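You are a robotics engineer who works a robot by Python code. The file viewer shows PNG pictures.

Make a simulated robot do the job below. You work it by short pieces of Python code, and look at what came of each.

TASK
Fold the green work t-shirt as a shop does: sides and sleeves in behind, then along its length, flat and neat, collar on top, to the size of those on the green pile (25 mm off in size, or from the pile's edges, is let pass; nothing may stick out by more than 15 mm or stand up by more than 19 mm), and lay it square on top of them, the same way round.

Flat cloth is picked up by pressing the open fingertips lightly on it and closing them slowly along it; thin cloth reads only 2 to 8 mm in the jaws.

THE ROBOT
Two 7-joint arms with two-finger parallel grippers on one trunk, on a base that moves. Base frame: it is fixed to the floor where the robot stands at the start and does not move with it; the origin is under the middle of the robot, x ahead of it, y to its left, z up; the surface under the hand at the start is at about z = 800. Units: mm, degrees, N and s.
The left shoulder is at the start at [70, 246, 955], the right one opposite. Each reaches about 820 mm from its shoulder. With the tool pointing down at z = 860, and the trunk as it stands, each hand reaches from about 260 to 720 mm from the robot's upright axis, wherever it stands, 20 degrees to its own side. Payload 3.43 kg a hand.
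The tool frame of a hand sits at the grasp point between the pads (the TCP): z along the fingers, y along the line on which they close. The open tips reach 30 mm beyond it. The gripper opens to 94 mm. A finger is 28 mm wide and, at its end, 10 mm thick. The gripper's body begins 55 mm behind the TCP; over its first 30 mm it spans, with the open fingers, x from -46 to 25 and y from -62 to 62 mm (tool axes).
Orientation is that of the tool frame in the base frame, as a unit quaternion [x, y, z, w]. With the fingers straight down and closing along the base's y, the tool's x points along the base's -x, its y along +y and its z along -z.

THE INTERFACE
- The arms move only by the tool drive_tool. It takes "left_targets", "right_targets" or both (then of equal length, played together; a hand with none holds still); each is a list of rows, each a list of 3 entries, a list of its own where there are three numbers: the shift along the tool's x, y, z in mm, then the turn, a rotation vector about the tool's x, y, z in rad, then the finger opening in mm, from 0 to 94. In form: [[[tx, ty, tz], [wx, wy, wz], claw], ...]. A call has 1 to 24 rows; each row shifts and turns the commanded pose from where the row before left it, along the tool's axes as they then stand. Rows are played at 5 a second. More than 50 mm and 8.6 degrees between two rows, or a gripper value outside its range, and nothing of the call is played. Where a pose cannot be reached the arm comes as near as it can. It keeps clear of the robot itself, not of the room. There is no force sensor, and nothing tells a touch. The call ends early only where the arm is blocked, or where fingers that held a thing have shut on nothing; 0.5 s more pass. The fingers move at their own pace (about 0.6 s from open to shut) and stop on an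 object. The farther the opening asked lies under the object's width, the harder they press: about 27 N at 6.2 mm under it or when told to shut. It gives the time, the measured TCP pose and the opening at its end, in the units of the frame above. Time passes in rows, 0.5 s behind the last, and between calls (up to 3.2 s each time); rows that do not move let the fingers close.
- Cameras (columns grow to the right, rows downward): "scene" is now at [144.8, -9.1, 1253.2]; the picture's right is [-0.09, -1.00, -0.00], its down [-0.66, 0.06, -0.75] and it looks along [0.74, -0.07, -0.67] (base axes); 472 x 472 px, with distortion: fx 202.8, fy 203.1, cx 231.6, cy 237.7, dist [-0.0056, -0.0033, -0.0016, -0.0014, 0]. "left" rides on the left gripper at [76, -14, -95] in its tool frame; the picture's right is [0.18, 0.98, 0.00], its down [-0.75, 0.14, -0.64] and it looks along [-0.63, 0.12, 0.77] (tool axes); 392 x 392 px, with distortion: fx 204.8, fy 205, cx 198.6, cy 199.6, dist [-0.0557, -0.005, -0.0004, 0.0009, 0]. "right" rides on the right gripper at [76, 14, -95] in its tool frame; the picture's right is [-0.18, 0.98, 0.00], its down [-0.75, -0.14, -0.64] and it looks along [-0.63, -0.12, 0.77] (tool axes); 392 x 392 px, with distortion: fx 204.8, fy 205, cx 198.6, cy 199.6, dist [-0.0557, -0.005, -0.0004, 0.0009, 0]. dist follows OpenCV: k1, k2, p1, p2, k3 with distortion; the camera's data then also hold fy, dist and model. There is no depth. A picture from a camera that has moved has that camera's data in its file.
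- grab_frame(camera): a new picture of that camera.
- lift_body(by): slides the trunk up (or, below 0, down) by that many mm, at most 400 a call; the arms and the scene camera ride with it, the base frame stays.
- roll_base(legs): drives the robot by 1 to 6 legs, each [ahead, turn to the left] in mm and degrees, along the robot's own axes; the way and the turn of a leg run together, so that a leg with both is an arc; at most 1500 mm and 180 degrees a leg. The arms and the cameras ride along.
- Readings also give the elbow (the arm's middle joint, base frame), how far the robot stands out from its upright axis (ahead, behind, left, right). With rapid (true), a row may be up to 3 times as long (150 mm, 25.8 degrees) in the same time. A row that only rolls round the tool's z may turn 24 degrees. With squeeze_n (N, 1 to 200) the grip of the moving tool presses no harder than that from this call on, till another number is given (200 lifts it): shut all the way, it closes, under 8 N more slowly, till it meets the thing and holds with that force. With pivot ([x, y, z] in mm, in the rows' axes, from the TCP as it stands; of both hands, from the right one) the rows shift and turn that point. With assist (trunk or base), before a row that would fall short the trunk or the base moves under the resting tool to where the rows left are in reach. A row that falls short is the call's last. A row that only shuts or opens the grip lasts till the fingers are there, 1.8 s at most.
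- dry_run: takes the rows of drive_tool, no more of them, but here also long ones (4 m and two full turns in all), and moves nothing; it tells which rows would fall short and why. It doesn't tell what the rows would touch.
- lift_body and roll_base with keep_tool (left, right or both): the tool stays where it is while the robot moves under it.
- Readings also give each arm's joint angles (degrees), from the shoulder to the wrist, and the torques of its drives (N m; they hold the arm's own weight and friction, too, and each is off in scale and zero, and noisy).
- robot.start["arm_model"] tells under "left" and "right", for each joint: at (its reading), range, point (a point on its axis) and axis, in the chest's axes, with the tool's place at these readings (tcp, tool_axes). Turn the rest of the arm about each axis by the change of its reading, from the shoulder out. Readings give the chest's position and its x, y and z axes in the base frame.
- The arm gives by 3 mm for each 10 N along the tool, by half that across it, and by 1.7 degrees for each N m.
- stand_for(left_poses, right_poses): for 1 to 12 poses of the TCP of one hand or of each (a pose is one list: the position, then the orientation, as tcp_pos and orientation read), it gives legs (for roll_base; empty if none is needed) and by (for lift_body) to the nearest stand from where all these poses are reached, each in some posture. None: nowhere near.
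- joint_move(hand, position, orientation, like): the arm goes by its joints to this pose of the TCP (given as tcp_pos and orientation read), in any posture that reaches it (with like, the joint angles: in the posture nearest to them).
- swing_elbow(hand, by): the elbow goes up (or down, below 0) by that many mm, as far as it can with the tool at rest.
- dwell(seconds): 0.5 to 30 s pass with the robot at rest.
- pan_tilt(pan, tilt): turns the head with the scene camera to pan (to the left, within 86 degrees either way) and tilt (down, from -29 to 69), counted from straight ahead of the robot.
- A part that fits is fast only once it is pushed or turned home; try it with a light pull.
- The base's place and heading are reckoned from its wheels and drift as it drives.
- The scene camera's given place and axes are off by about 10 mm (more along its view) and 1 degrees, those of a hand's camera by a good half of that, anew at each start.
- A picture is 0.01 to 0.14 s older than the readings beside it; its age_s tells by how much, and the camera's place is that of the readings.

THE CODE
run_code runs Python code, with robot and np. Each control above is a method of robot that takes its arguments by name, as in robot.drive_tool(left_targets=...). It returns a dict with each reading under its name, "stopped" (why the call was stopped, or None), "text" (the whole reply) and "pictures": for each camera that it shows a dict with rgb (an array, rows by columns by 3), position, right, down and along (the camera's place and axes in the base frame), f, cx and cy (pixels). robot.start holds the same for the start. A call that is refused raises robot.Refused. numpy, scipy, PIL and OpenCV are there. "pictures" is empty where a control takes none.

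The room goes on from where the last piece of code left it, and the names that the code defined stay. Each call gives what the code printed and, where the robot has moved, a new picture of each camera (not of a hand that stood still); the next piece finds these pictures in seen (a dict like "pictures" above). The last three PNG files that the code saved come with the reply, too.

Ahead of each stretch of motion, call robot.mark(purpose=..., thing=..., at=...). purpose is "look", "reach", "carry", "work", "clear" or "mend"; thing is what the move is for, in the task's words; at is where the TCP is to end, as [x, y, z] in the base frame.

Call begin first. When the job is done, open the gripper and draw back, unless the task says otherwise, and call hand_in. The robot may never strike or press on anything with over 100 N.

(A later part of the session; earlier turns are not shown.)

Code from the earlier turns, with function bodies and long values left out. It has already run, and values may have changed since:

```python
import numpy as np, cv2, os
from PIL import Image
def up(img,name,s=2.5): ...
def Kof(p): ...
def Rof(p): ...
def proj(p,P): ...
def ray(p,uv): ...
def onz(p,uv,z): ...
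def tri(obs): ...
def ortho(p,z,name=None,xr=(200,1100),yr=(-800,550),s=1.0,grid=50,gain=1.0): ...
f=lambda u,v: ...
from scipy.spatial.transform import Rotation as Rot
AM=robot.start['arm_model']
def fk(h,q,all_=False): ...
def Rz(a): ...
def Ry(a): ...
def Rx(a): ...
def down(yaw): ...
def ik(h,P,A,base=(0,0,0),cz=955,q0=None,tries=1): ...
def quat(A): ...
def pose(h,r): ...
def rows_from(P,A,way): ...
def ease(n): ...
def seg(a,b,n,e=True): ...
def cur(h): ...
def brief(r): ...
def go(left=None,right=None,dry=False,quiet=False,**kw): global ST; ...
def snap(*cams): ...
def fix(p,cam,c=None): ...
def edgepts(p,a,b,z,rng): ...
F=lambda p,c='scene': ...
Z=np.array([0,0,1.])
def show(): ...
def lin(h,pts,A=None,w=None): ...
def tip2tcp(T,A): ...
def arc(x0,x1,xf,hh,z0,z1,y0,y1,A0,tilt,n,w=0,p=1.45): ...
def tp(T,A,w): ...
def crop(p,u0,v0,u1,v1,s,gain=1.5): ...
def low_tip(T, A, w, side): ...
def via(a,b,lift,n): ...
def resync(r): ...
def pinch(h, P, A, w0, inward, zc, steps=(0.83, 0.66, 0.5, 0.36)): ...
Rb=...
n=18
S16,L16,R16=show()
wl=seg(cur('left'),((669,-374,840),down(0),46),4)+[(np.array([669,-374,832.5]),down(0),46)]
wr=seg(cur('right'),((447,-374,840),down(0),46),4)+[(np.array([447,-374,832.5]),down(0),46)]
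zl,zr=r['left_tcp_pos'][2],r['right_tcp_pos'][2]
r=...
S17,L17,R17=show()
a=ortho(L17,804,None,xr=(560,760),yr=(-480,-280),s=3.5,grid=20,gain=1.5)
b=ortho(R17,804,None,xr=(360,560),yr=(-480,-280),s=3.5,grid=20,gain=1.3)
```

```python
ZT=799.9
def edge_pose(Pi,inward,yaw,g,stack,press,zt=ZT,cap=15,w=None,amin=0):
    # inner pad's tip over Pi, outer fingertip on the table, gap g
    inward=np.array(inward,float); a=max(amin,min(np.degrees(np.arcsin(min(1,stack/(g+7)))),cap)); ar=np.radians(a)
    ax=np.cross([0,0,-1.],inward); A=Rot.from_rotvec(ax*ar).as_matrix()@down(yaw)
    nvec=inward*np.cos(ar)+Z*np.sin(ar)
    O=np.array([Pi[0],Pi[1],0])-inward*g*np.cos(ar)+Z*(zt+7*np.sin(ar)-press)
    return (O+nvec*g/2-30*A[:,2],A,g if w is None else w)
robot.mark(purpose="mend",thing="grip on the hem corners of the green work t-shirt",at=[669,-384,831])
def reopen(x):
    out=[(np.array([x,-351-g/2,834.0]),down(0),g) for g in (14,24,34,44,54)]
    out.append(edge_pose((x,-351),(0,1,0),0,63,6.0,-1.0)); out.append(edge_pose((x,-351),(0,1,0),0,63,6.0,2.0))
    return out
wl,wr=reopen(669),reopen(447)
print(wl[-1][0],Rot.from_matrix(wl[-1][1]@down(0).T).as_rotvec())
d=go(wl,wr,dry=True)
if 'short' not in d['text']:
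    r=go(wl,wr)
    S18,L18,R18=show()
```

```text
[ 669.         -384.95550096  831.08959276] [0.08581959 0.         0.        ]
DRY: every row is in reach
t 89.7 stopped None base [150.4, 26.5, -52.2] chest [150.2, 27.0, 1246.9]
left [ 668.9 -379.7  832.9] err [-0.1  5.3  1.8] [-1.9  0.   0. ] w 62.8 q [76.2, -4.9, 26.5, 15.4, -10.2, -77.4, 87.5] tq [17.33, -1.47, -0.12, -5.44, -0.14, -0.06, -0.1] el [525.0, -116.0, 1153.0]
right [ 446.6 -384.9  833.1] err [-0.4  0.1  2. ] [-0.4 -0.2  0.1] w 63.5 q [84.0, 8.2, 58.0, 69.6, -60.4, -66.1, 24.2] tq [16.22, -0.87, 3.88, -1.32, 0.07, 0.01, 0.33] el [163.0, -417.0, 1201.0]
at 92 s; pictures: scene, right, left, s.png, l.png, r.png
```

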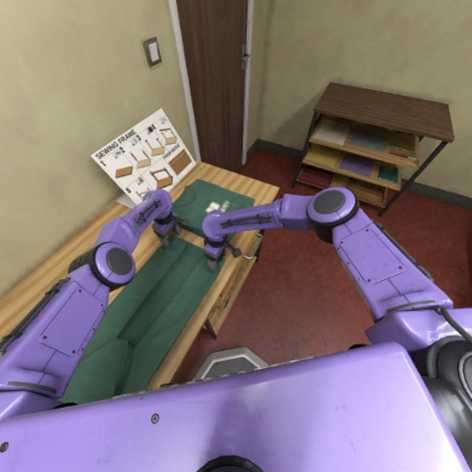

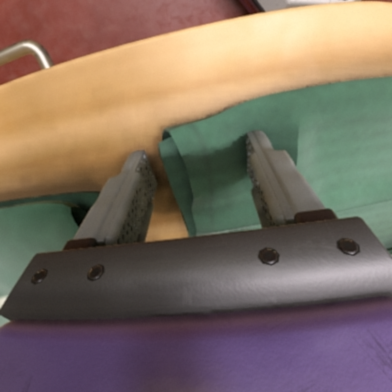

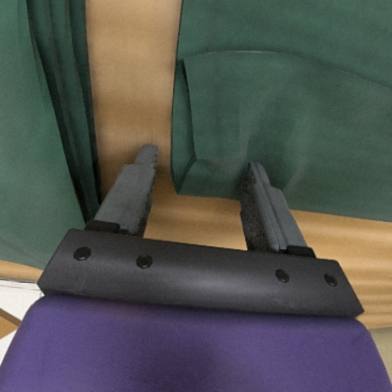

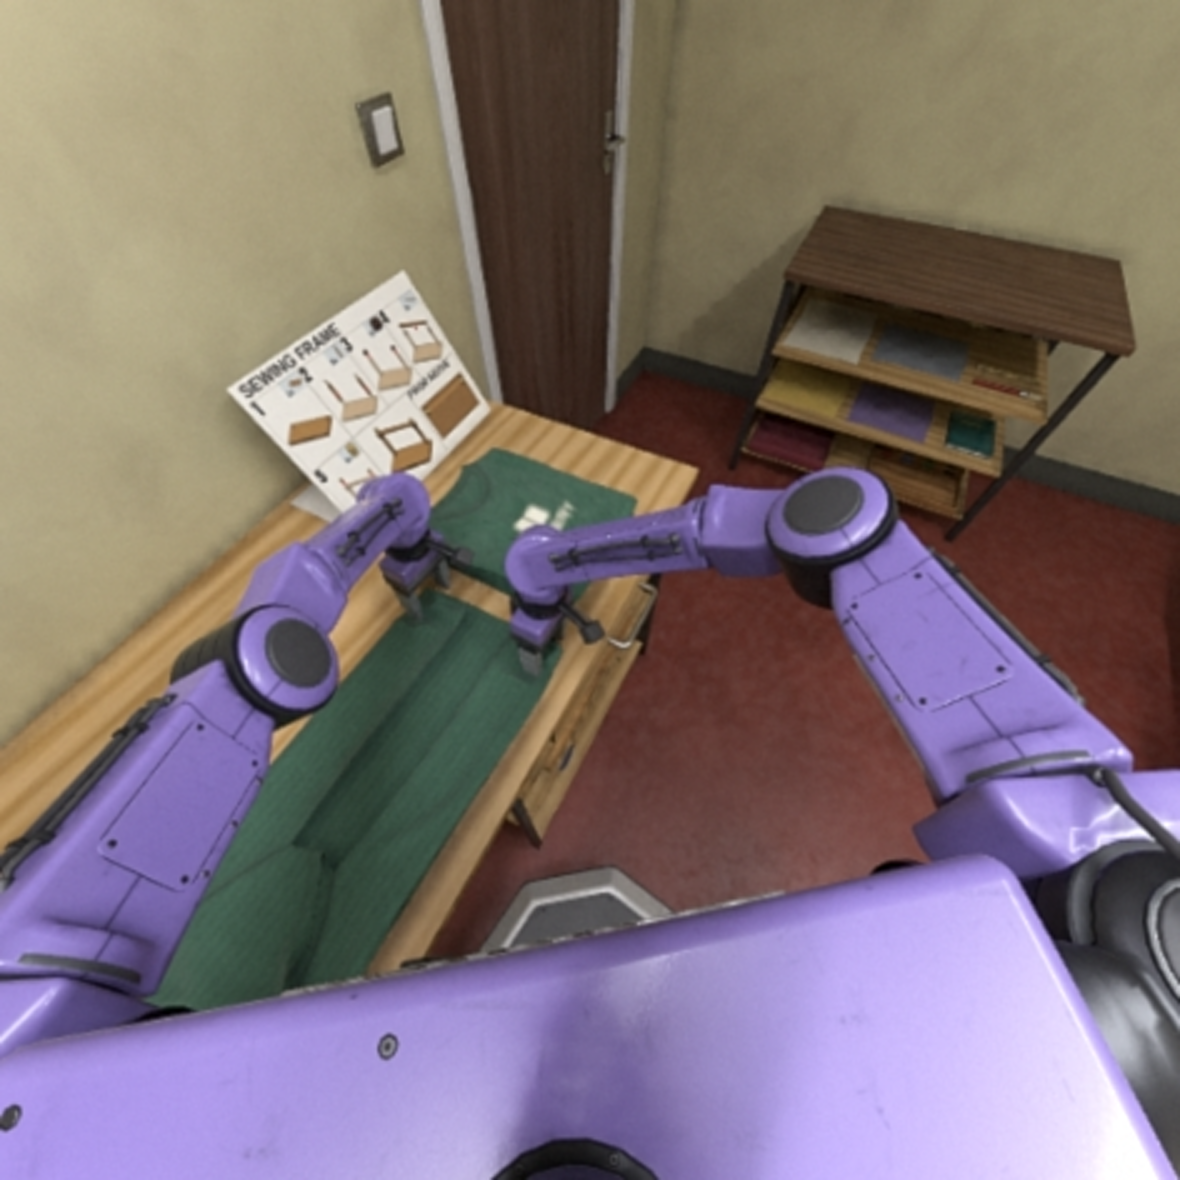

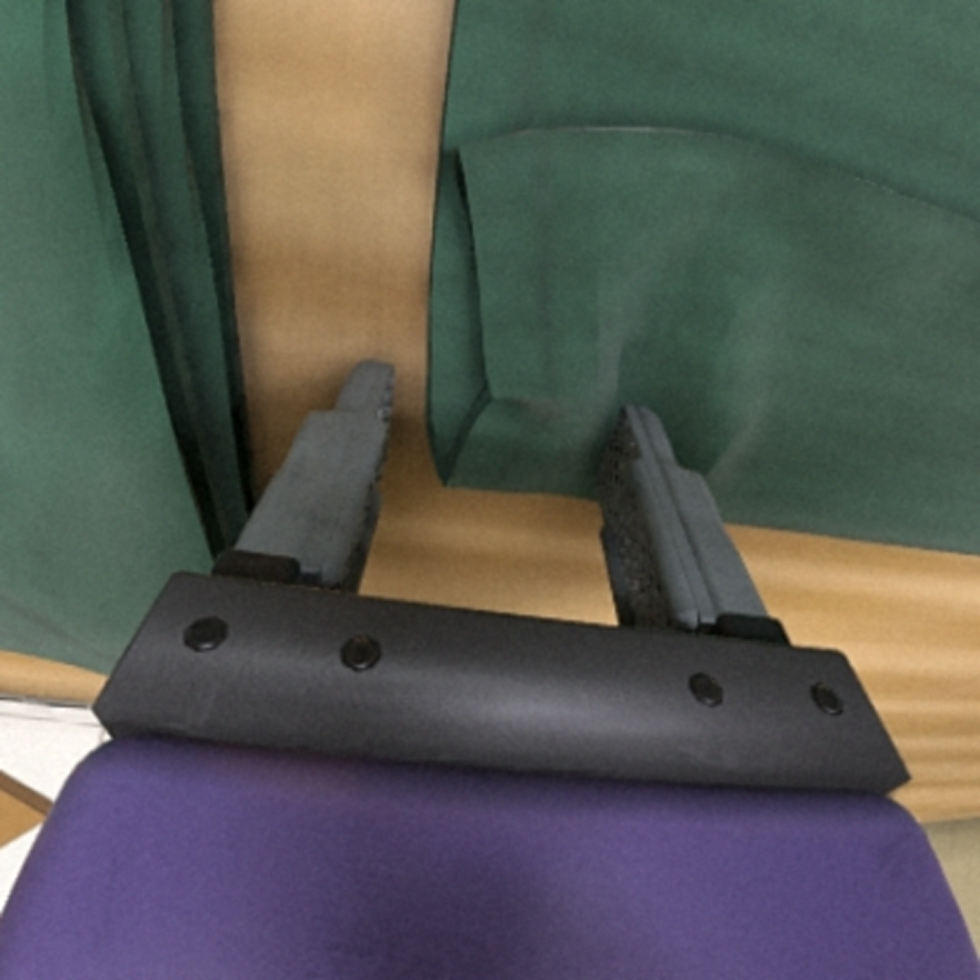

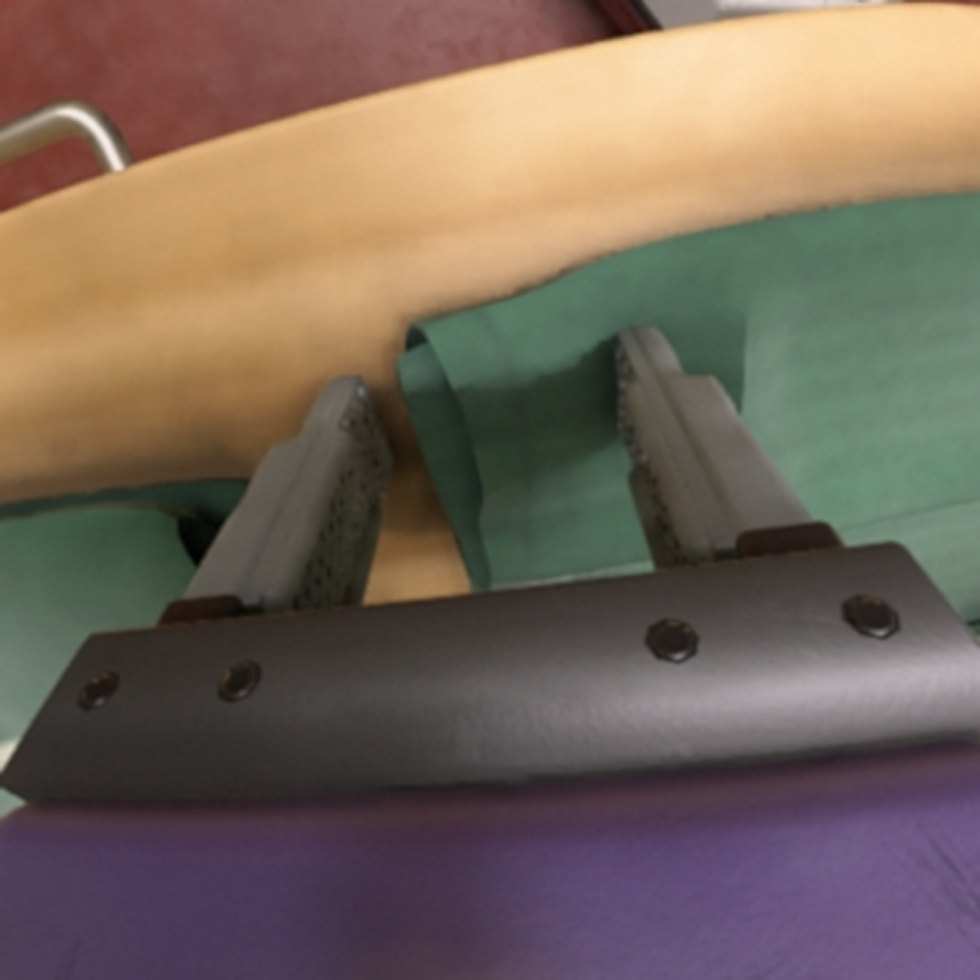

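```python
r=robot.lift_body(by=-115,keep_tool="both"); ST=r; brief(r)
def edge_close(Pi,inward,yaw,g0,stack,press,gend=5,cap=15,step=6.0,zt=ZT,amin=0):
    gs=list(np.arange(g0-step,13,-step))
    out=[edge_pose(Pi,inward,yaw,g,stack,press,zt,cap,amin=amin) for g in gs]
    out+=[edge_pose(Pi,inward,yaw,g,stack,press,zt,cap,w=0,amin=amin) for g in (gend+3,gend+.5,gend,gend-.2)]
    return out
```

```text
t 94.3 stopped None base [150.3, 26.5, -52.2] chest [150.0, 26.7, 1236.9]
left [ 668.9 -380.8  832.7] err [-0.1  4.2  1.6] [-1.7 -0.1 -0.1] w 63.0 q [79.9, -3.8, 26.0, 21.2, -10.5, -75.8, 88.5] tq [18.0, -1.25, 0.27, -5.62, -0.02, 0.23, -0.04] el [534.0, -118.0, 1160.0]
right [ 446.7 -384.9  833. ] err [-0.3  0.1  1.9] [-0.4 -0.1  0.1] w 63.5 q [84.9, 9.0, 58.8, 71.1, -60.4, -67.3, 25.3] tq [17.14, 0.77, 4.48, -1.55, 0.08, -0.14, 0.24] el [160.0, -420.0, 1196.0]
at 95 s; pictures: scene
```

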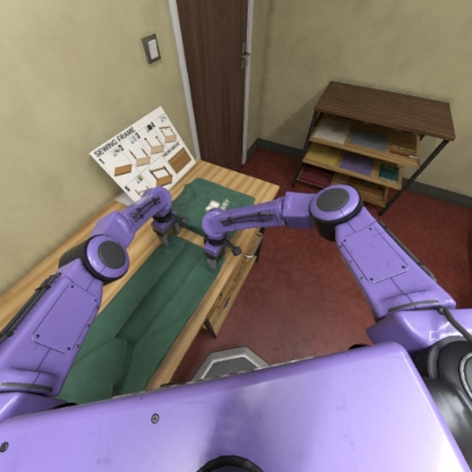

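```python
print(r['text'])
wl=edge_close((669,-351),(0,1,0),0,63,6.0,1.8); wr=edge_close((447,-351),(0,1,0),0,63,6.0,1.8)
d=go(wl,wr,dry=True)
```

```text
time: 94.3
left_tcp_pos: [668.9, -380.8, 832.7]
left_orientation: [0.001, 1.0, 0.028, 0.001]
left_width: 63.0
left_joint angles: [79.9, -3.8, 26.0, 21.2, -10.5, -75.8, 88.5]
left_joint torques: [18.0, -1.25, 0.27, -5.62, -0.02, 0.23, -0.04]
left_elbow: [534.0, -118.0, 1160.0]
left hand out of reach, approached as far as the arm can: row 1
right_tcp_pos: [446.7, -384.9, 833.0]
right_orientation: [-0.001, 0.999, 0.039, 0.001]
right_width: 63.5
right_joint angles: [84.9, 9.0, 58.8, 71.1, -60.4, -67.3, 25.3]
right_joint torques: [17.14, 0.77, 4.48, -1.55, 0.08, -0.14, 0.24]
right_elbow: [160.0, -420.0, 1196.0]
trunk travel left (down, up): [-816.0, 24.0]
robot x, y, heading: [150.3, 26.5, -52.2]
stands out: [710.0, 270.0, 310.0, 340.0]
chest position: [150.0, 26.7, 1236.9]
chest axes: [[0.6148, -0.7887, 0.0008], [0.7887, 0.6148, -0.0001], [-0.0004, 0.0007, 1.0]]
head pan, tilt: [-10.1, 56.0]
DRY: every row is in reach
at 95 s; pictures: scene
```

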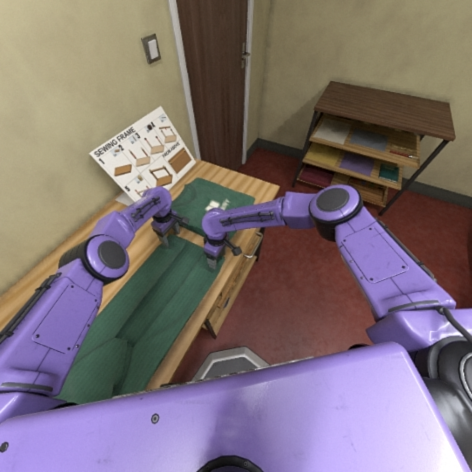

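```python
r=robot.lift_body(by=-105,keep_tool="both"); ST=r; brief(r)
print([l for l in r['text'].split('\n') if 'reach' in l])
```

```text
t 96.8 stopped None base [150.3, 26.5, -52.2] chest [149.8, 26.5, 1131.0]
left [ 669.  -381.2  833.1] err [0.  3.8 2. ] [-1.8 -0.1 -0.1] w 63.0 q [102.4, 1.4, 25.0, 47.0, -9.2, -74.2, 93.0] tq [18.93, -0.46, 2.61, -5.76, 0.02, 0.06, -0.04] el [561.0, -109.0, 1167.0]
right [ 446.  -384.8  832.9] err [-1.   0.2  1.8] [-0.6  0.  -0.1] w 63.5 q [97.6, 14.0, 62.1, 82.2, -51.9, -76.3, 31.3] tq [17.26, 0.64, 5.81, -2.46, 0.08, 0.21, 0.16] el [140.0, -434.0, 1155.0]
[]
at 97 s; pictures: scene
```

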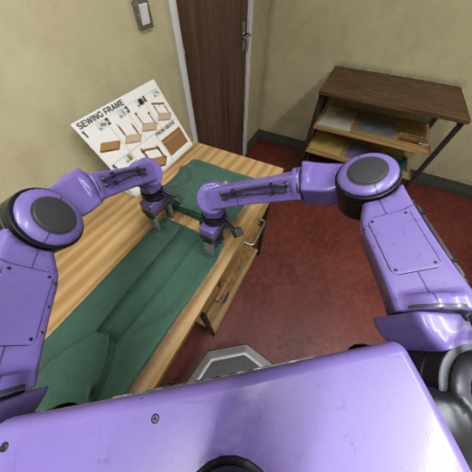

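```python
resync(r)
robot.mark(purpose="work",thing="pinch all layers of the hem of the green work t-shirt",at=[669,-361,833])
wl=[edge_pose((669,-349),(0,1,0),0,61,6.0,1.6)]+edge_close((669,-349),(0,1,0),0,61,6.0,1.6)
wr=[edge_pose((447,-351),(0,1,0),0,60,6.0,1.6)]+edge_close((447,-351),(0,1,0),0,60,6.0,1.6)
print(len(wl),len(wr))
r=go(wl,wr)
S19,L19,R19=show()
```

```text
12 12
t 99.3 stopped None base [150.4, 26.4, -52.2] chest [149.2, 25.2, 1131.2]
left [ 668.8 -364.7  832.8] err [-0.2 -5.6  3.1] [-1.  -0.   0.3] w 9.0 q [96.5, -2.4, 23.9, 35.2, -3.4, -92.7, 98.9] tq [11.93, 1.23, -0.88, -1.35, -0.44, -1.3, -0.1] el [547.0, -122.0, 1137.0]
right [ 447.5 -365.2  832.5] err [ 0.5 -4.1  2.8] [-0.2 -0.1 -0.1] w 8.0 q [94.1, 15.0, 65.4, 79.5, -43.4, -77.8, 25.5] tq [12.99, -3.01, 4.36, 1.07, 0.9, 0.38, 0.31] el [137.0, -437.0, 1139.0]
at 99 s; pictures: scene, right, left, s.png, l.png, r.png
```

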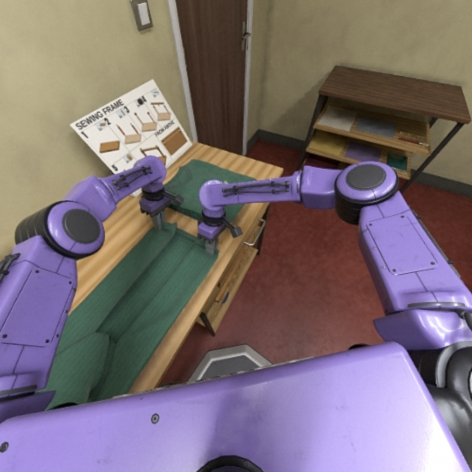

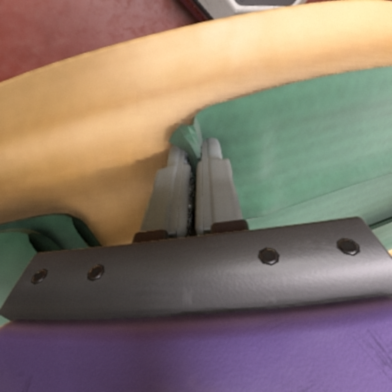

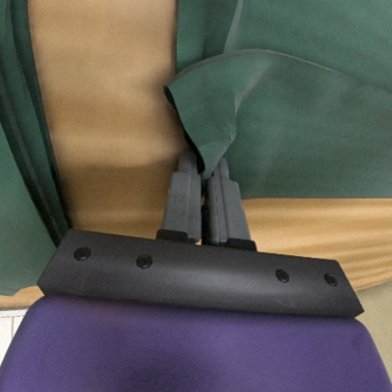

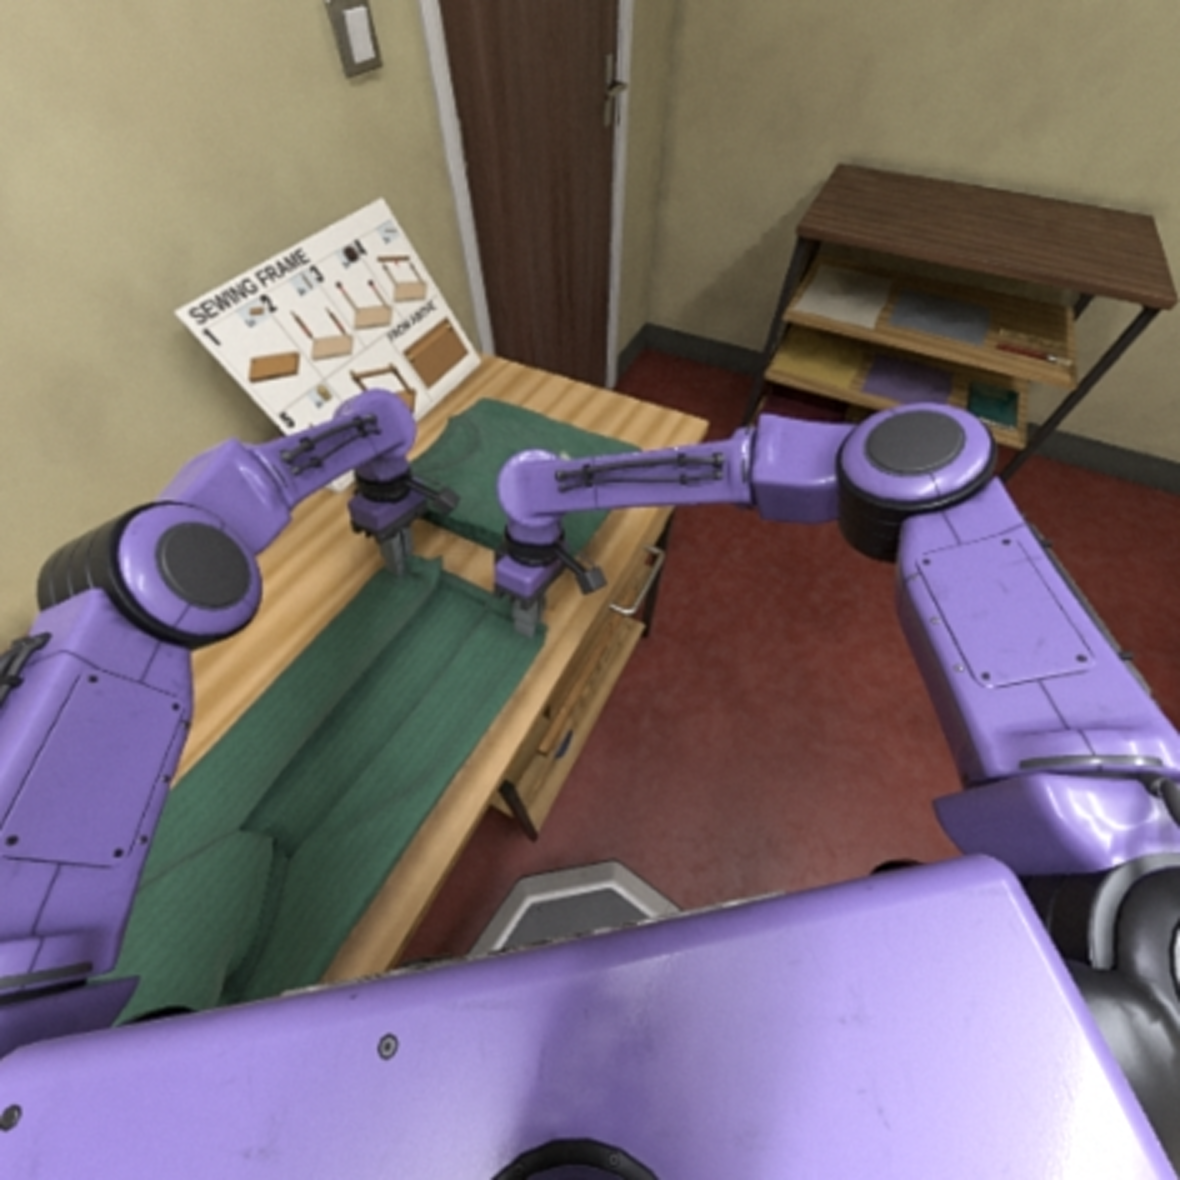

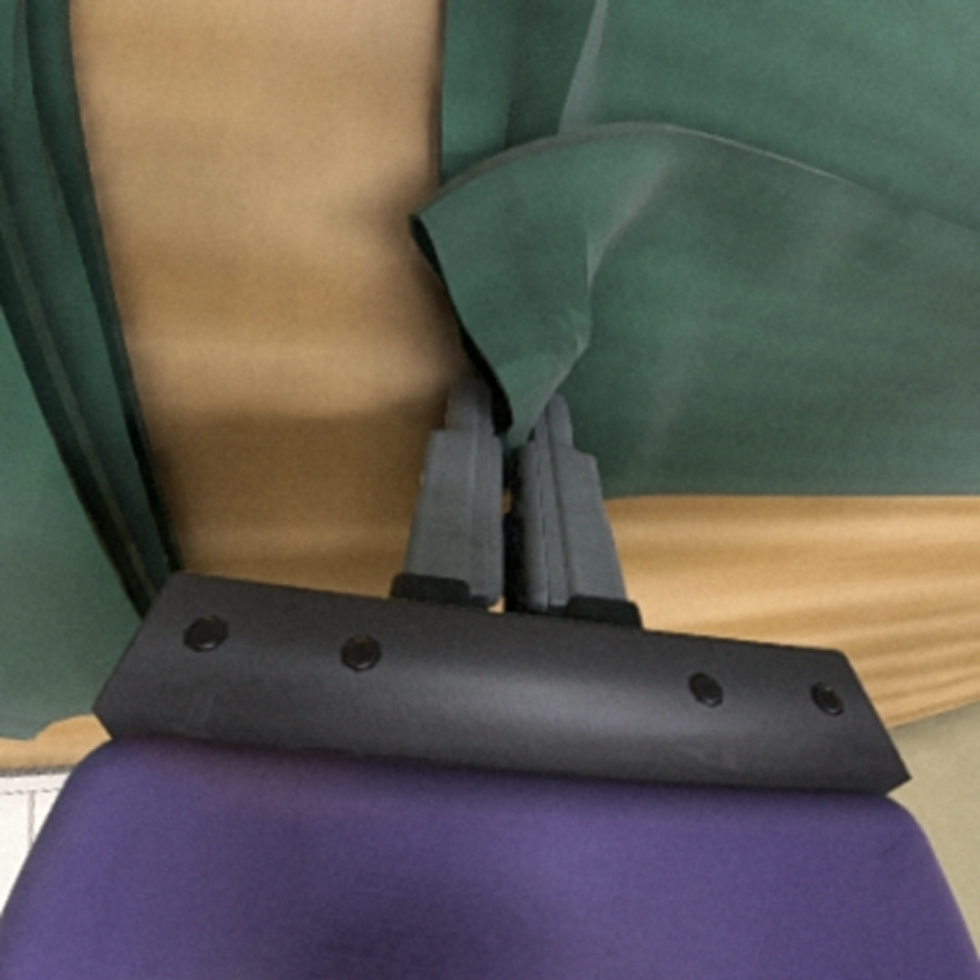

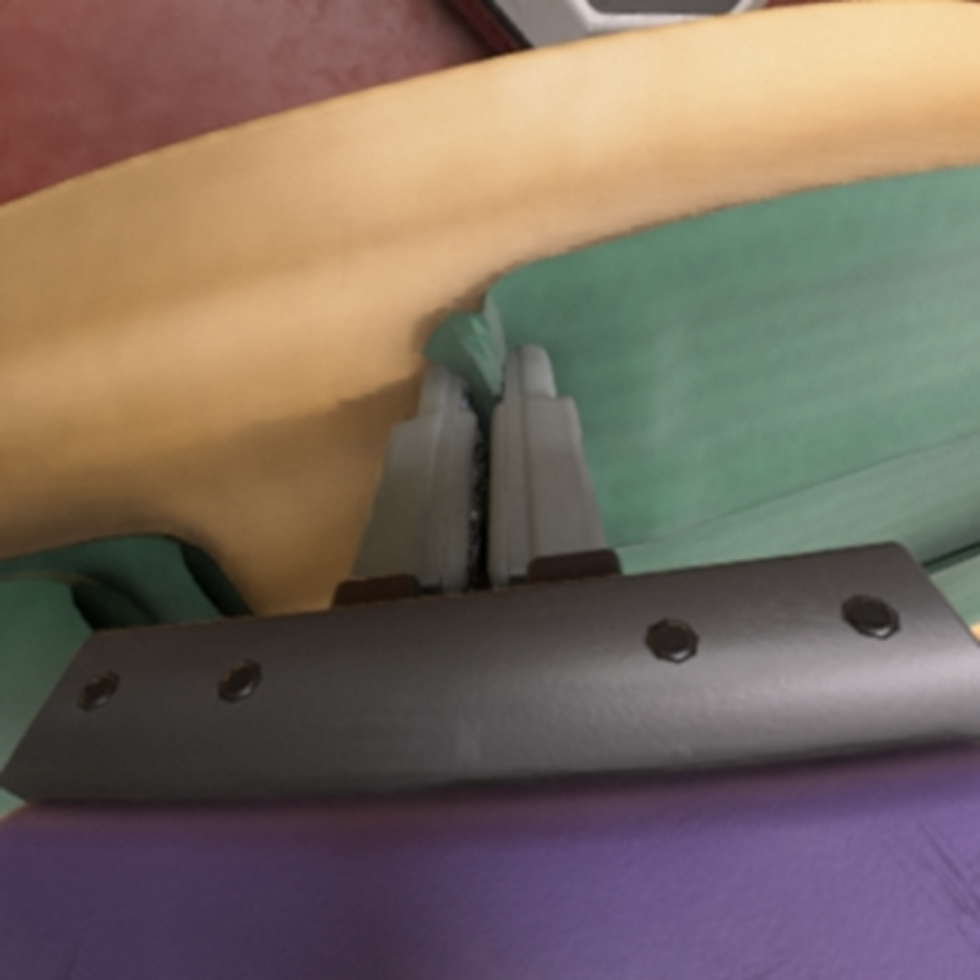

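```python
def arcy(x0,x1,y0,y1,yf,hh,z0,z1,t0,t1,n,p=1.45):
    out=[]
    for s in ease(n):
        ph=np.pi*s; c,sn=np.cos(ph),np.sin(ph); k=(abs(c)**p+abs(sn)**p)**(-1/p)
        y=yf+(y0-yf)*c*k if c>0 else yf+(y1-yf)*(-c)*k
        zb=z0 if c>0 else z1
        A=Rx(t0+(t1-t0)*s)@down(0)
        out.append((tip2tcp((x0+(x1-x0)*s,y,zb+(hh-zb)*sn*k),A),A,0))
    return out
n=28
HL=arcy(669,671,-352,208,-74,803+272,803,832,15,-12,n); HR=arcy(447,447,-353,208,-74,803+272,803,832,15,-12,n)
print(np.round([a[0] for a in HL]))
k=12
d=go(HL[:k],HR[:k],dry=True)
if 'short' not in d['text']:
    robot.mark(purpose="work",thing="fold the hem of the green work t-shirt up to the collar",at=HL[-1][0].round().tolist())
    r=go(HL[:k],HR[:k])
    S20,L20,R20=show()
```

```text
[[ 6.690e+02 -3.570e+02  8.470e+02]
 [ 6.690e+02 -3.500e+02  8.650e+02]
 [ 6.690e+02 -3.410e+02  8.850e+02]
 [ 6.690e+02 -3.280e+02  9.070e+02]
 [ 6.690e+02 -3.140e+02  9.290e+02]
 [ 6.690e+02 -2.970e+02  9.510e+02]
 [ 6.690e+02 -2.780e+02  9.730e+02]
 [ 6.690e+02 -2.570e+02  9.950e+02]
 [ 6.700e+02 -2.340e+02  1.016e+03]
 [ 6.700e+02 -2.090e+02  1.037e+03]
 [ 6.700e+02 -1.810e+02  1.058e+03]
 [ 6.700e+02 -1.490e+02  1.077e+03]
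 [ 6.700e+02 -1.140e+02  1.094e+03]
 [ 6.700e+02 -7.500e+01  1.105e+03]
 [ 6.700e+02 -3.500e+01  1.095e+03]
 [ 6.700e+02  1.000e+00  1.080e+03]
 [ 6.700e+02  3.300e+01  1.063e+03]
 [ 6.700e+02  6.100e+01  1.045e+03]
 [ 6.700e+02  8.700e+01  1.026e+03]
 [ 6.710e+02  1.110e+02  1.007e+03]
 [ 6.710e+02  1.320e+02  9.870e+02]
 [ 6.710e+02  1.510e+02  9.670e+02]
 [ 6.710e+02  1.680e+02  9.480e+02]
 [ 6.710e+02  1.820e+02  9.280e+02]
 [ 6.710e+02  1.950e+02  9.090e+02]
 [ 6.710e+02  2.040e+02  8.910e+02]
 [ 6.710e+02  2.110e+02  8.750e+02]
 [ 6.710e+02  2.140e+02  8.610e+02]]
DRY: every row is in reach
t 102.4 stopped None base [150.3, 26.5, -52.2] chest [150.6, 25.5, 1131.1]
left [ 669.9 -149.3 1074.9] err [ 0.1 -0.1 -2.3] [-0.4  0.3  0.1] w 8.2 q [165.3, 31.0, 12.3, 106.6, -11.9, -85.0, 97.4] tq [10.13, -6.96, 4.15, -6.41, -0.03, -0.07, -0.01] el [558.0, 138.0, 1367.0]
right [ 447.  -152.3 1077.7] err [ 0.  -2.9  0.5] [ 0.5 -0.1 -0.1] w 7.8 q [130.0, -0.4, 79.7, 94.6, -19.4, -91.0, 61.3] tq [12.3, 5.95, 5.58, -6.21, 0.17, -0.04, 0.24] el [162.0, -339.0, 1313.0]
at 104 s; pictures: scene, right, left, s.png, l.png, r.png
```

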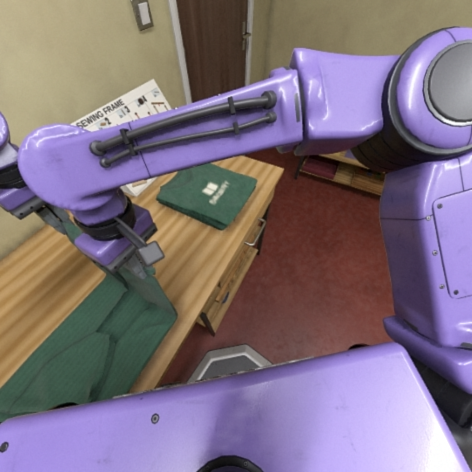

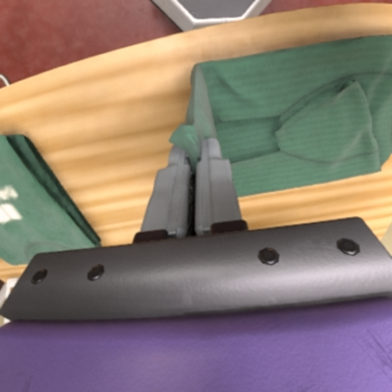

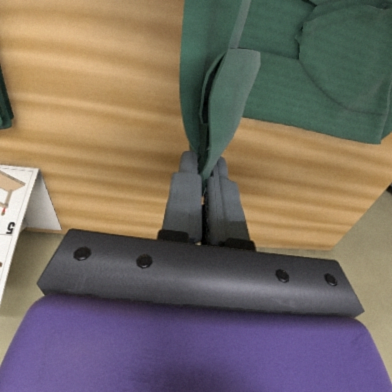

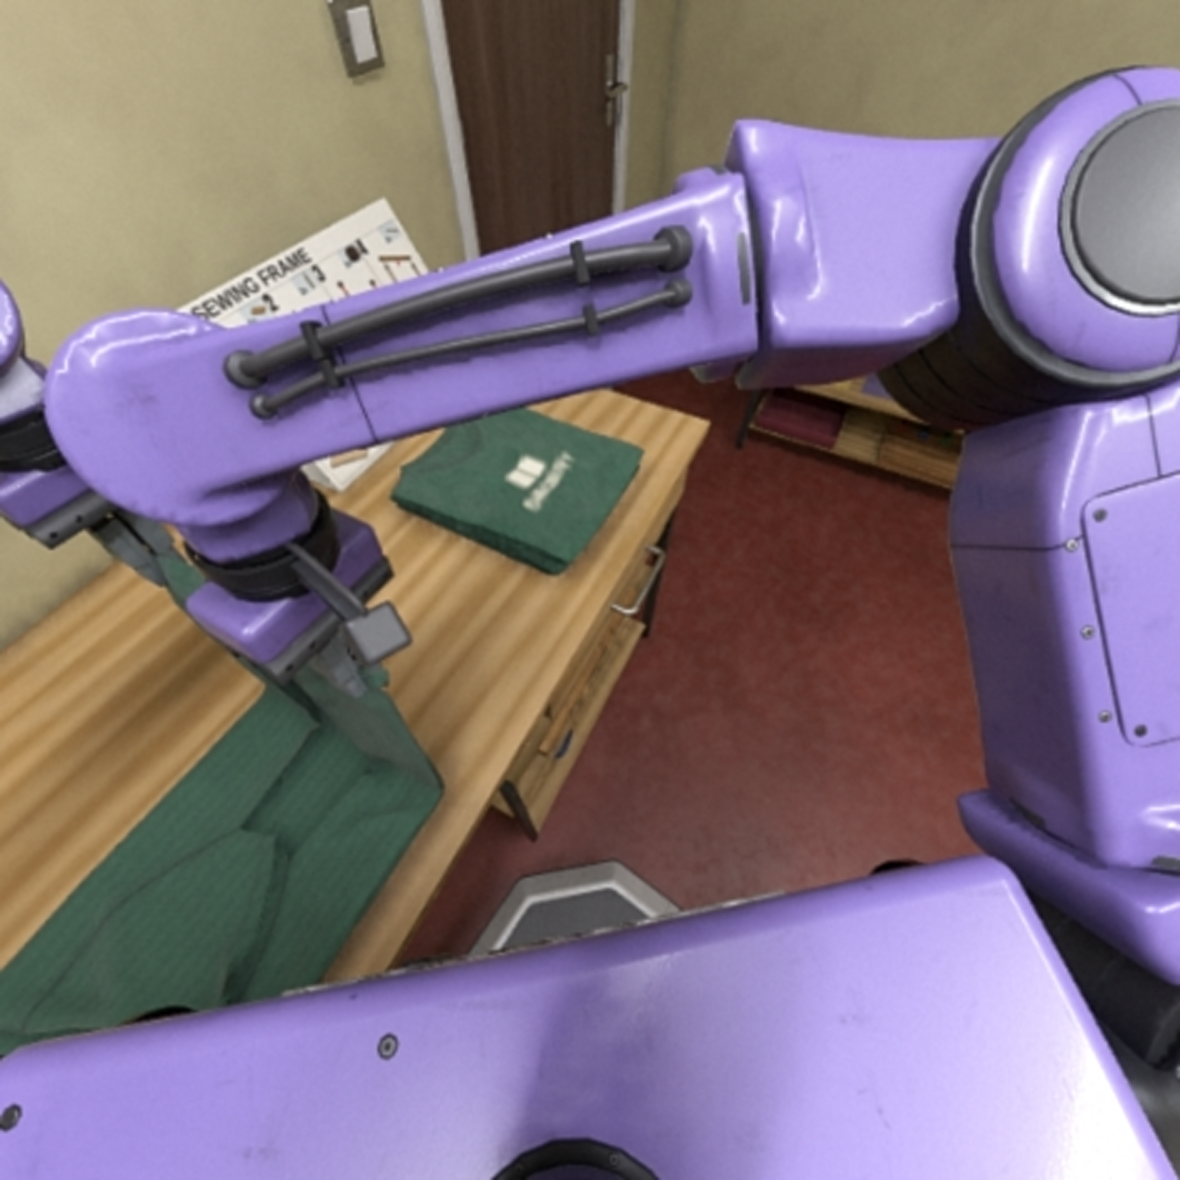

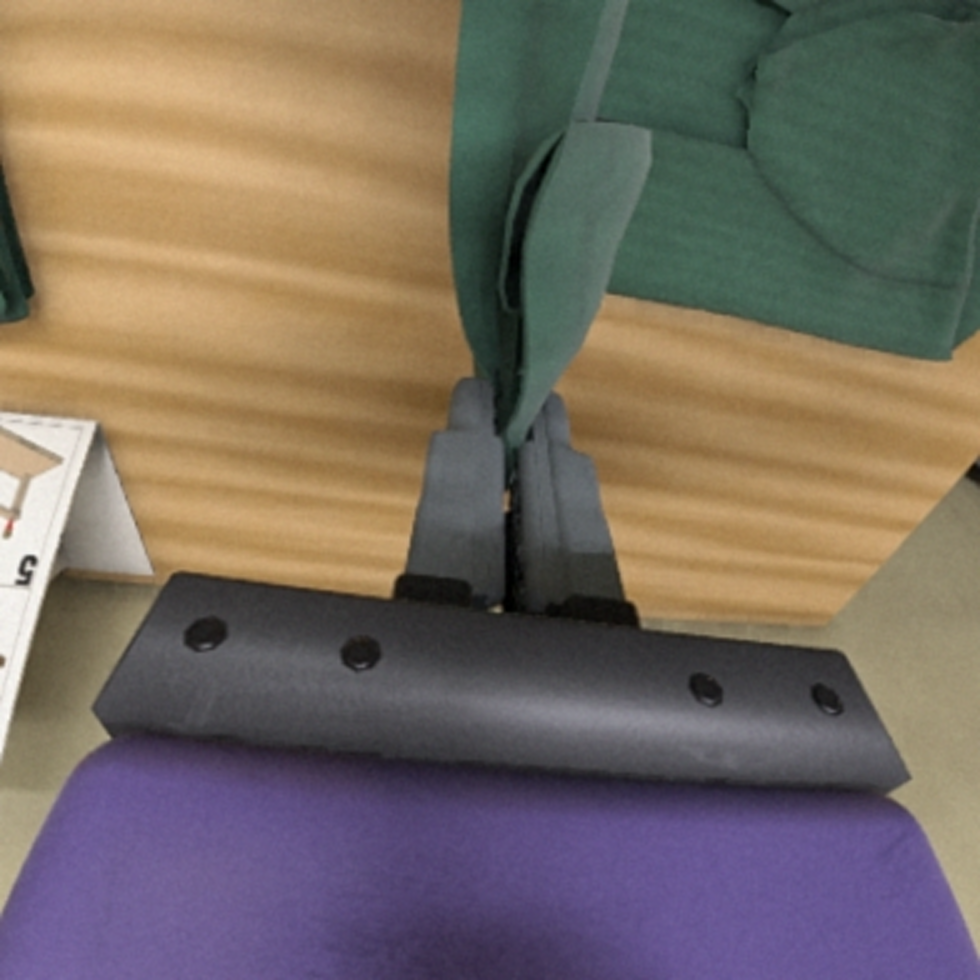

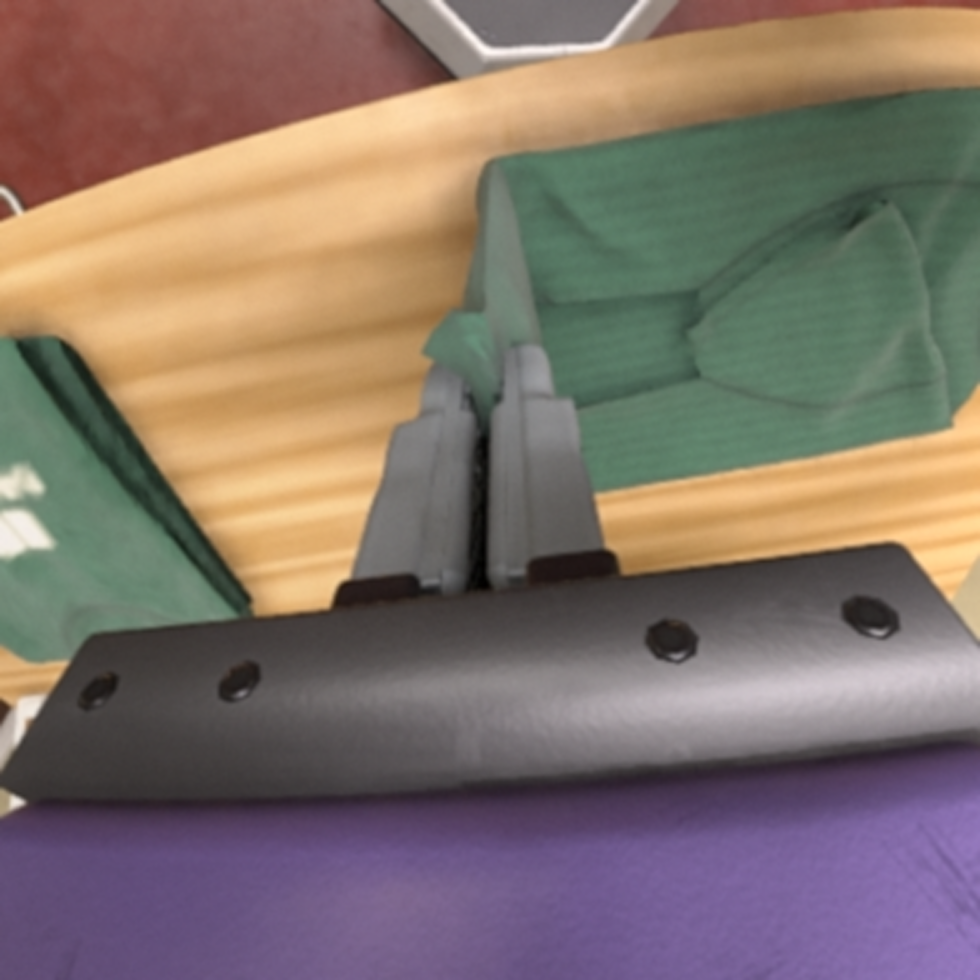

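```python
r=robot.roll_base(legs=[[0,42]],keep_tool="both"); ST=r; brief(r); print([l for l in r['text'].split('\n') if 'reach' in l]); resync(r)
d=go(HL[k:],HR[k:],dry=True)
S21=F(snap('scene')[0]); ortho(S21,805,'o.png',xr=(300,900),yr=(-550,450),s=1.3,gain=1.3);
```

```text
t 115.3 stopped None base [153.5, 26.8, -10.5] chest [150.6, 25.6, 1130.5]
left [ 669.  -152.3 1074.5] err [-0.8 -3.1 -2.7] [ 0.1 -0.   0.2] w 8.2 q [126.3, -18.9, 45.1, 45.0, 5.3, -105.9, 89.1] tq [15.07, 5.6, 2.36, -6.72, -0.17, -0.08, 0.01] el [467.0, 103.0, 1272.0]
right [ 446.3 -153.1 1077. ] err [-0.7 -3.7 -0.2] [ 0.5 -0.1 -0.3] w 7.8 q [149.1, 47.7, 59.9, 132.4, -21.8, -90.7, 86.9] tq [10.31, -1.82, 4.36, -6.18, 0.12, -0.13, 0.23] el [260.0, -445.0, 1306.0]
[]
DRY: right hand would fall short: row 12, 13, 14, 15, 16 (row 12: joint 2 at its end (1 is at the shoulder); short by 25.0 mm and 1.0 degrees; no clear posture reaches the last pose from here; it does with the tool turned by [21.0, 21.0, -4.0] degrees about the base axes; with assist the robot looks for a place from which the rows are in reach)
at 116 s; pictures: scene, left, o.png
```

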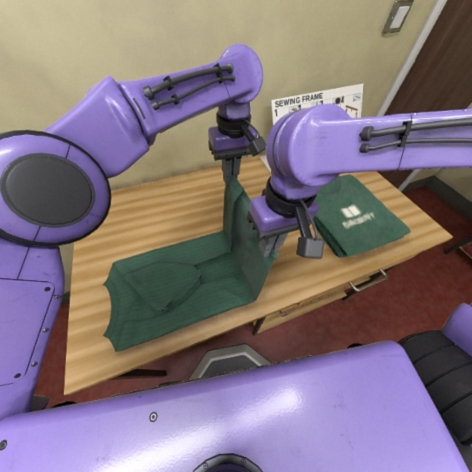

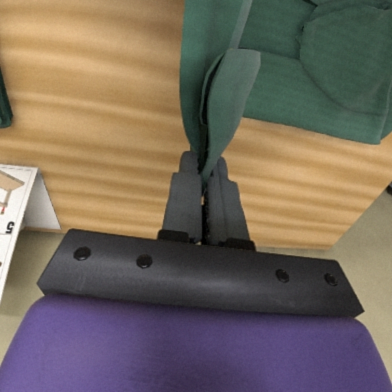

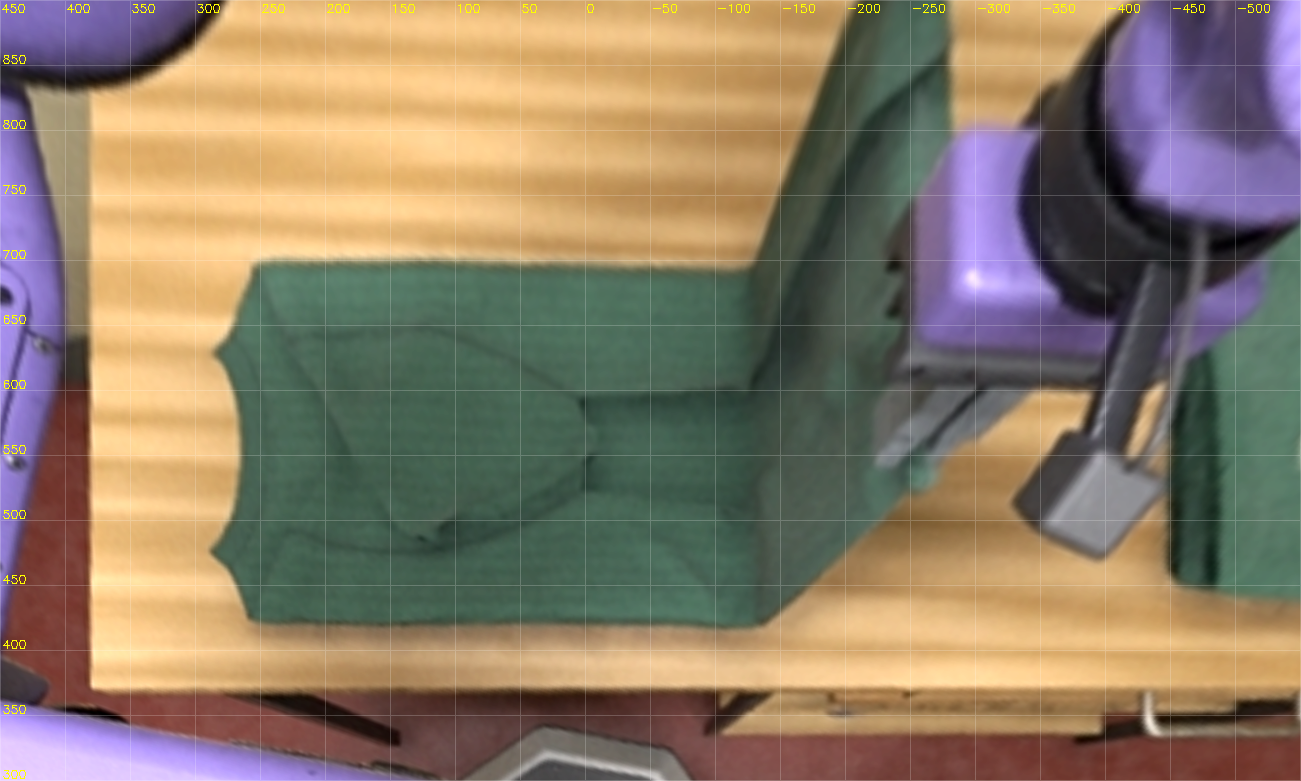

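```python
def margin(h,q):
    rg=np.array(AM[h]['range']); return np.minimum(q-rg[:,0],rg[:,1]-q).round()
qL=np.array(r['left_joint angles']);qR=np.array(r['right_joint angles'])
tests=[('lay',HL[-1],HR[-1]),('open',edge_pose((671,205),(0,-1,0),0,70,11,1),edge_pose((447,205),(0,-1,0),0,70,11,1)),('shut',edge_pose((671,205),(0,-1,0),0,14,11,1,cap=20),edge_pose((447,205),(0,-1,0),0,14,11,1,cap=20)),('plough',tp((671,285,815),down(0),20),tp((447,285,815),down(0),20)),('mid',HL[16],HR[16]),('mid2',HL[18],HR[18])]
for hd in (5,15,25):
    print('heading',hd)
    for nm,a,b in tests:
        x=ik('left',a[0],a[1],(150.6,25.6,hd),1131,q0=[120,30,50,70,-20,-90,70],tries=2); y=ik('right',b[0],b[1],(150.6,25.6,hd),1131,q0=[100,0,70,80,-40,-90,80],tries=2)
        print(' ',nm,'L',x[0],x[1],x[2],'R',y[0],y[1],y[2])
```

```text
heading 5
  lay L 0.0 [109.  33.  50.  91. -45. -64.  55.] [ 433.  437. 1196.] R 0.0 [100. -22.  69.  80. -44. -95. 130.] [ 485.  -58. 1167.]
  open L 0.0 [107.  34.  48.  90. -48. -63.  54.] [ 433.  441. 1188.] R 0.0 [  81.  -22.   78.   73.  -60. -106.  135.] [ 483.  -57. 1087.]
  shut L 0.0 [103.  37.  52.  89. -42. -58.  44.] [ 426.  455. 1167.] R 7.0 [  64.  -22.   90.   70.  -59. -141.  152.] [ 461.  -58. 1020.]
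  plough L 0.0 [111.  34.  45.  91. -51. -69.  57.] [ 427.  444. 1201.] R 5.2 [  69.  -22.   90.   72.  -76. -110.  134.] [ 469.  -57. 1038.]
  mid L 0.0 [126.   2.  60.  72. -17. -93.  78.] [ 441.  283. 1291.] R 0.0 [138.  24.  75. 124. -23. -90. 119.] [ 440. -287. 1331.]
  mid2 L 0.0 [125.  13.  58.  82. -24. -85.  74.] [ 440.  337. 1282.] R 0.0 [133.  10.  74. 115. -27. -86. 121.] [ 460. -215. 1324.]
heading 15
  lay L 0.0 [104.  17.  56.  78. -39. -68.  50.] [ 408.  414. 1182.] R 0.0 [113. -16.  59.  90. -37. -80. 127.] [ 501.  -27. 1223.]
  open L 0.0 [102.  18.  53.  76. -42. -67.  49.] [ 408.  417. 1173.] R 0.0 [107. -19.  59.  84. -42. -76. 126.] [ 500.  -12. 1195.]
  shut L 0.0 [ 97.  21.  58.  75. -37. -63.  40.] [ 403.  432. 1152.] R 0.0 [104. -22.  58.  78. -34. -93. 130.] [ 4.940e+02 -1.000e+00  1.177e+03]
  plough L 0.0 [105.  18.  50.  77. -45. -71.  52.] [ 404.  420. 1187.] R 0.0 [106. -20.  62.  80. -47. -71. 125.] [ 499.   -9. 1188.]
  mid L 0.0 [ 122.  -14.   64.   54.  -13. -100.   73.] [ 411.  253. 1265.] R 0.0 [143.  34.  70. 132. -22. -90. 125.] [ 475. -286. 1329.]
  mid2 L 0.0 [120.  -2.  62.  67. -20. -90.  69.] [ 412.  311. 1263.] R 0.0 [137.  19.  69. 124. -26. -84. 126.] [ 492. -210. 1332.]
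heading 25
  lay L 0.0 [ 99.   0.  59.  61. -33. -74.  44.] [ 381.  379. 1161.] R 0.0 [117.  -7.  55. 100. -38. -74. 132.] [ 532.   -5. 1243.]
  open L 0.0 [ 97.   1.  56.  60. -36. -73.  43.] [ 381.  382. 1150.] R 0.0 [111.  -9.  55.  94. -44. -71. 131.] [ 532.   10. 1216.]
  shut L 0.0 [ 93.   4.  61.  58. -31. -71.  35.] [ 377.  394. 1131.] R 0.0 [111. -14.  52.  89. -31. -82. 131.] [ 518.   28. 1212.]
  plough L 0.0 [100.   2.  53.  61. -39. -76.  45.] [ 378.  386. 1164.] R 0.0 [109.  -9.  58.  91. -49. -66. 131.] [ 533.   12. 1210.]
  mid L 16.6 [ 107.  -22.   90.   45.  -37. -112.   80.] [ 391.  259. 1205.] R 0.0 [148.  45.  66. 140. -20. -93. 133.] [ 512. -284. 1315.]
  mid2 L 0.0 [116. -19.  64.  48. -16. -97.  63.] [ 382.  273. 1234.] R 0.0 [143.  29.  63. 132. -26. -83. 132.] [ 523. -202. 1335.]
at 116 s; pictures: none, as the robot has not moved
```

```python
k2=20
d=go(HL[k:k2],HR[k:k2],dry=True)
if 'short' not in d['text']:
    r=go(HL[k:k2],HR[k:k2])
    r=robot.roll_base(legs=[[0,33]],keep_tool="both"); ST=r; brief(r); print([l for l in r['text'].split('\n') if 'reach' in l]); resync(r)
    d=go(HL[k2:],HR[k2:],dry=True)
    if 'short' not in d['text']:
        r=go(HL[k2:],HR[k2:])
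    S22,L22,R22=show()
    ortho(S22,810,'o.png',xr=(300,900),yr=(-350,450),s=1.6,gain=1.3);
```

```text
DRY: every row is in reach
t 118.3 stopped None base [153.5, 26.8, -10.5] chest [150.7, 25.7, 1130.0]
left [ 670.7  110.8 1006.1] err [ 0.2  0.3 -0.5] [-0.  -0.1  0. ] w 8.0 q [144.6, 29.4, 31.9, 104.5, -23.2, -69.3, 67.0] tq [12.64, -2.47, 4.99, -4.85, -0.11, 0.0, -0.08] el [455.0, 351.0, 1327.0]
right [ 446.7  110.9 1006.3] err [-0.3  0.4 -0.3] [-0.   0.3  0.1] w 7.5 q [141.7, -14.4, 70.9, 98.1, -15.6, -78.2, 100.4] tq [10.4, 9.29, 3.66, -6.54, -0.09, -0.09, 0.24] el [367.0, -163.0, 1339.0]
t 124.5 stopped None base [147.5, 21.9, 22.1] chest [150.7, 25.7, 1130.4]
left [ 671.5  104.9 1006.9] err [ 1.  -5.6  0.3] [ 0.1 -0.  -0.3] w 8.0 q [120.4, -13.4, 55.1, 58.2, -11.1, -86.8, 57.2] tq [15.09, 4.47, 4.08, -5.96, -0.15, 0.14, -0.16] el [385.0, 289.0, 1256.0]
right [ 447.7  107.4 1006.2] err [ 0.7 -3.1 -0.4] [-0.3 -0.1 -0.5] w 7.5 q [153.2, 11.5, 53.9, 125.7, -17.0, -68.5, 114.3] tq [10.08, 4.35, 2.75, -5.91, 0.02, -0.15, 0.27] el [456.0, -153.0, 1380.0]
[]
DRY: every row is in reach
t 126.8 stopped None base [147.5, 21.9, 22.1] chest [150.9, 25.9, 1129.8]
left [670.7 214.6 861.5] err [-0.3  0.4  0.2] [ 0.2 -0.2  0. ] w 8.0 q [106.3, 1.4, 47.9, 67.0, -24.2, -66.1, 39.5] tq [17.02, 0.04, 5.06, -4.64, -0.08, 0.2, -0.05] el [391.0, 373.0, 1192.0]
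right [447.3 214.7 861.3] err [ 0.3  0.5 -0. ] [-0.1 -0.  -0.1] w 7.5 q [124.3, -15.6, 50.5, 96.8, -27.4, -67.2, 120.8] tq [13.13, 5.46, 3.45, -4.98, -0.01, -0.16, 0.29] el [489.0, 5.0, 1268.0]
at 128 s; pictures: scene, right, left, l.png, r.png, o.png
```

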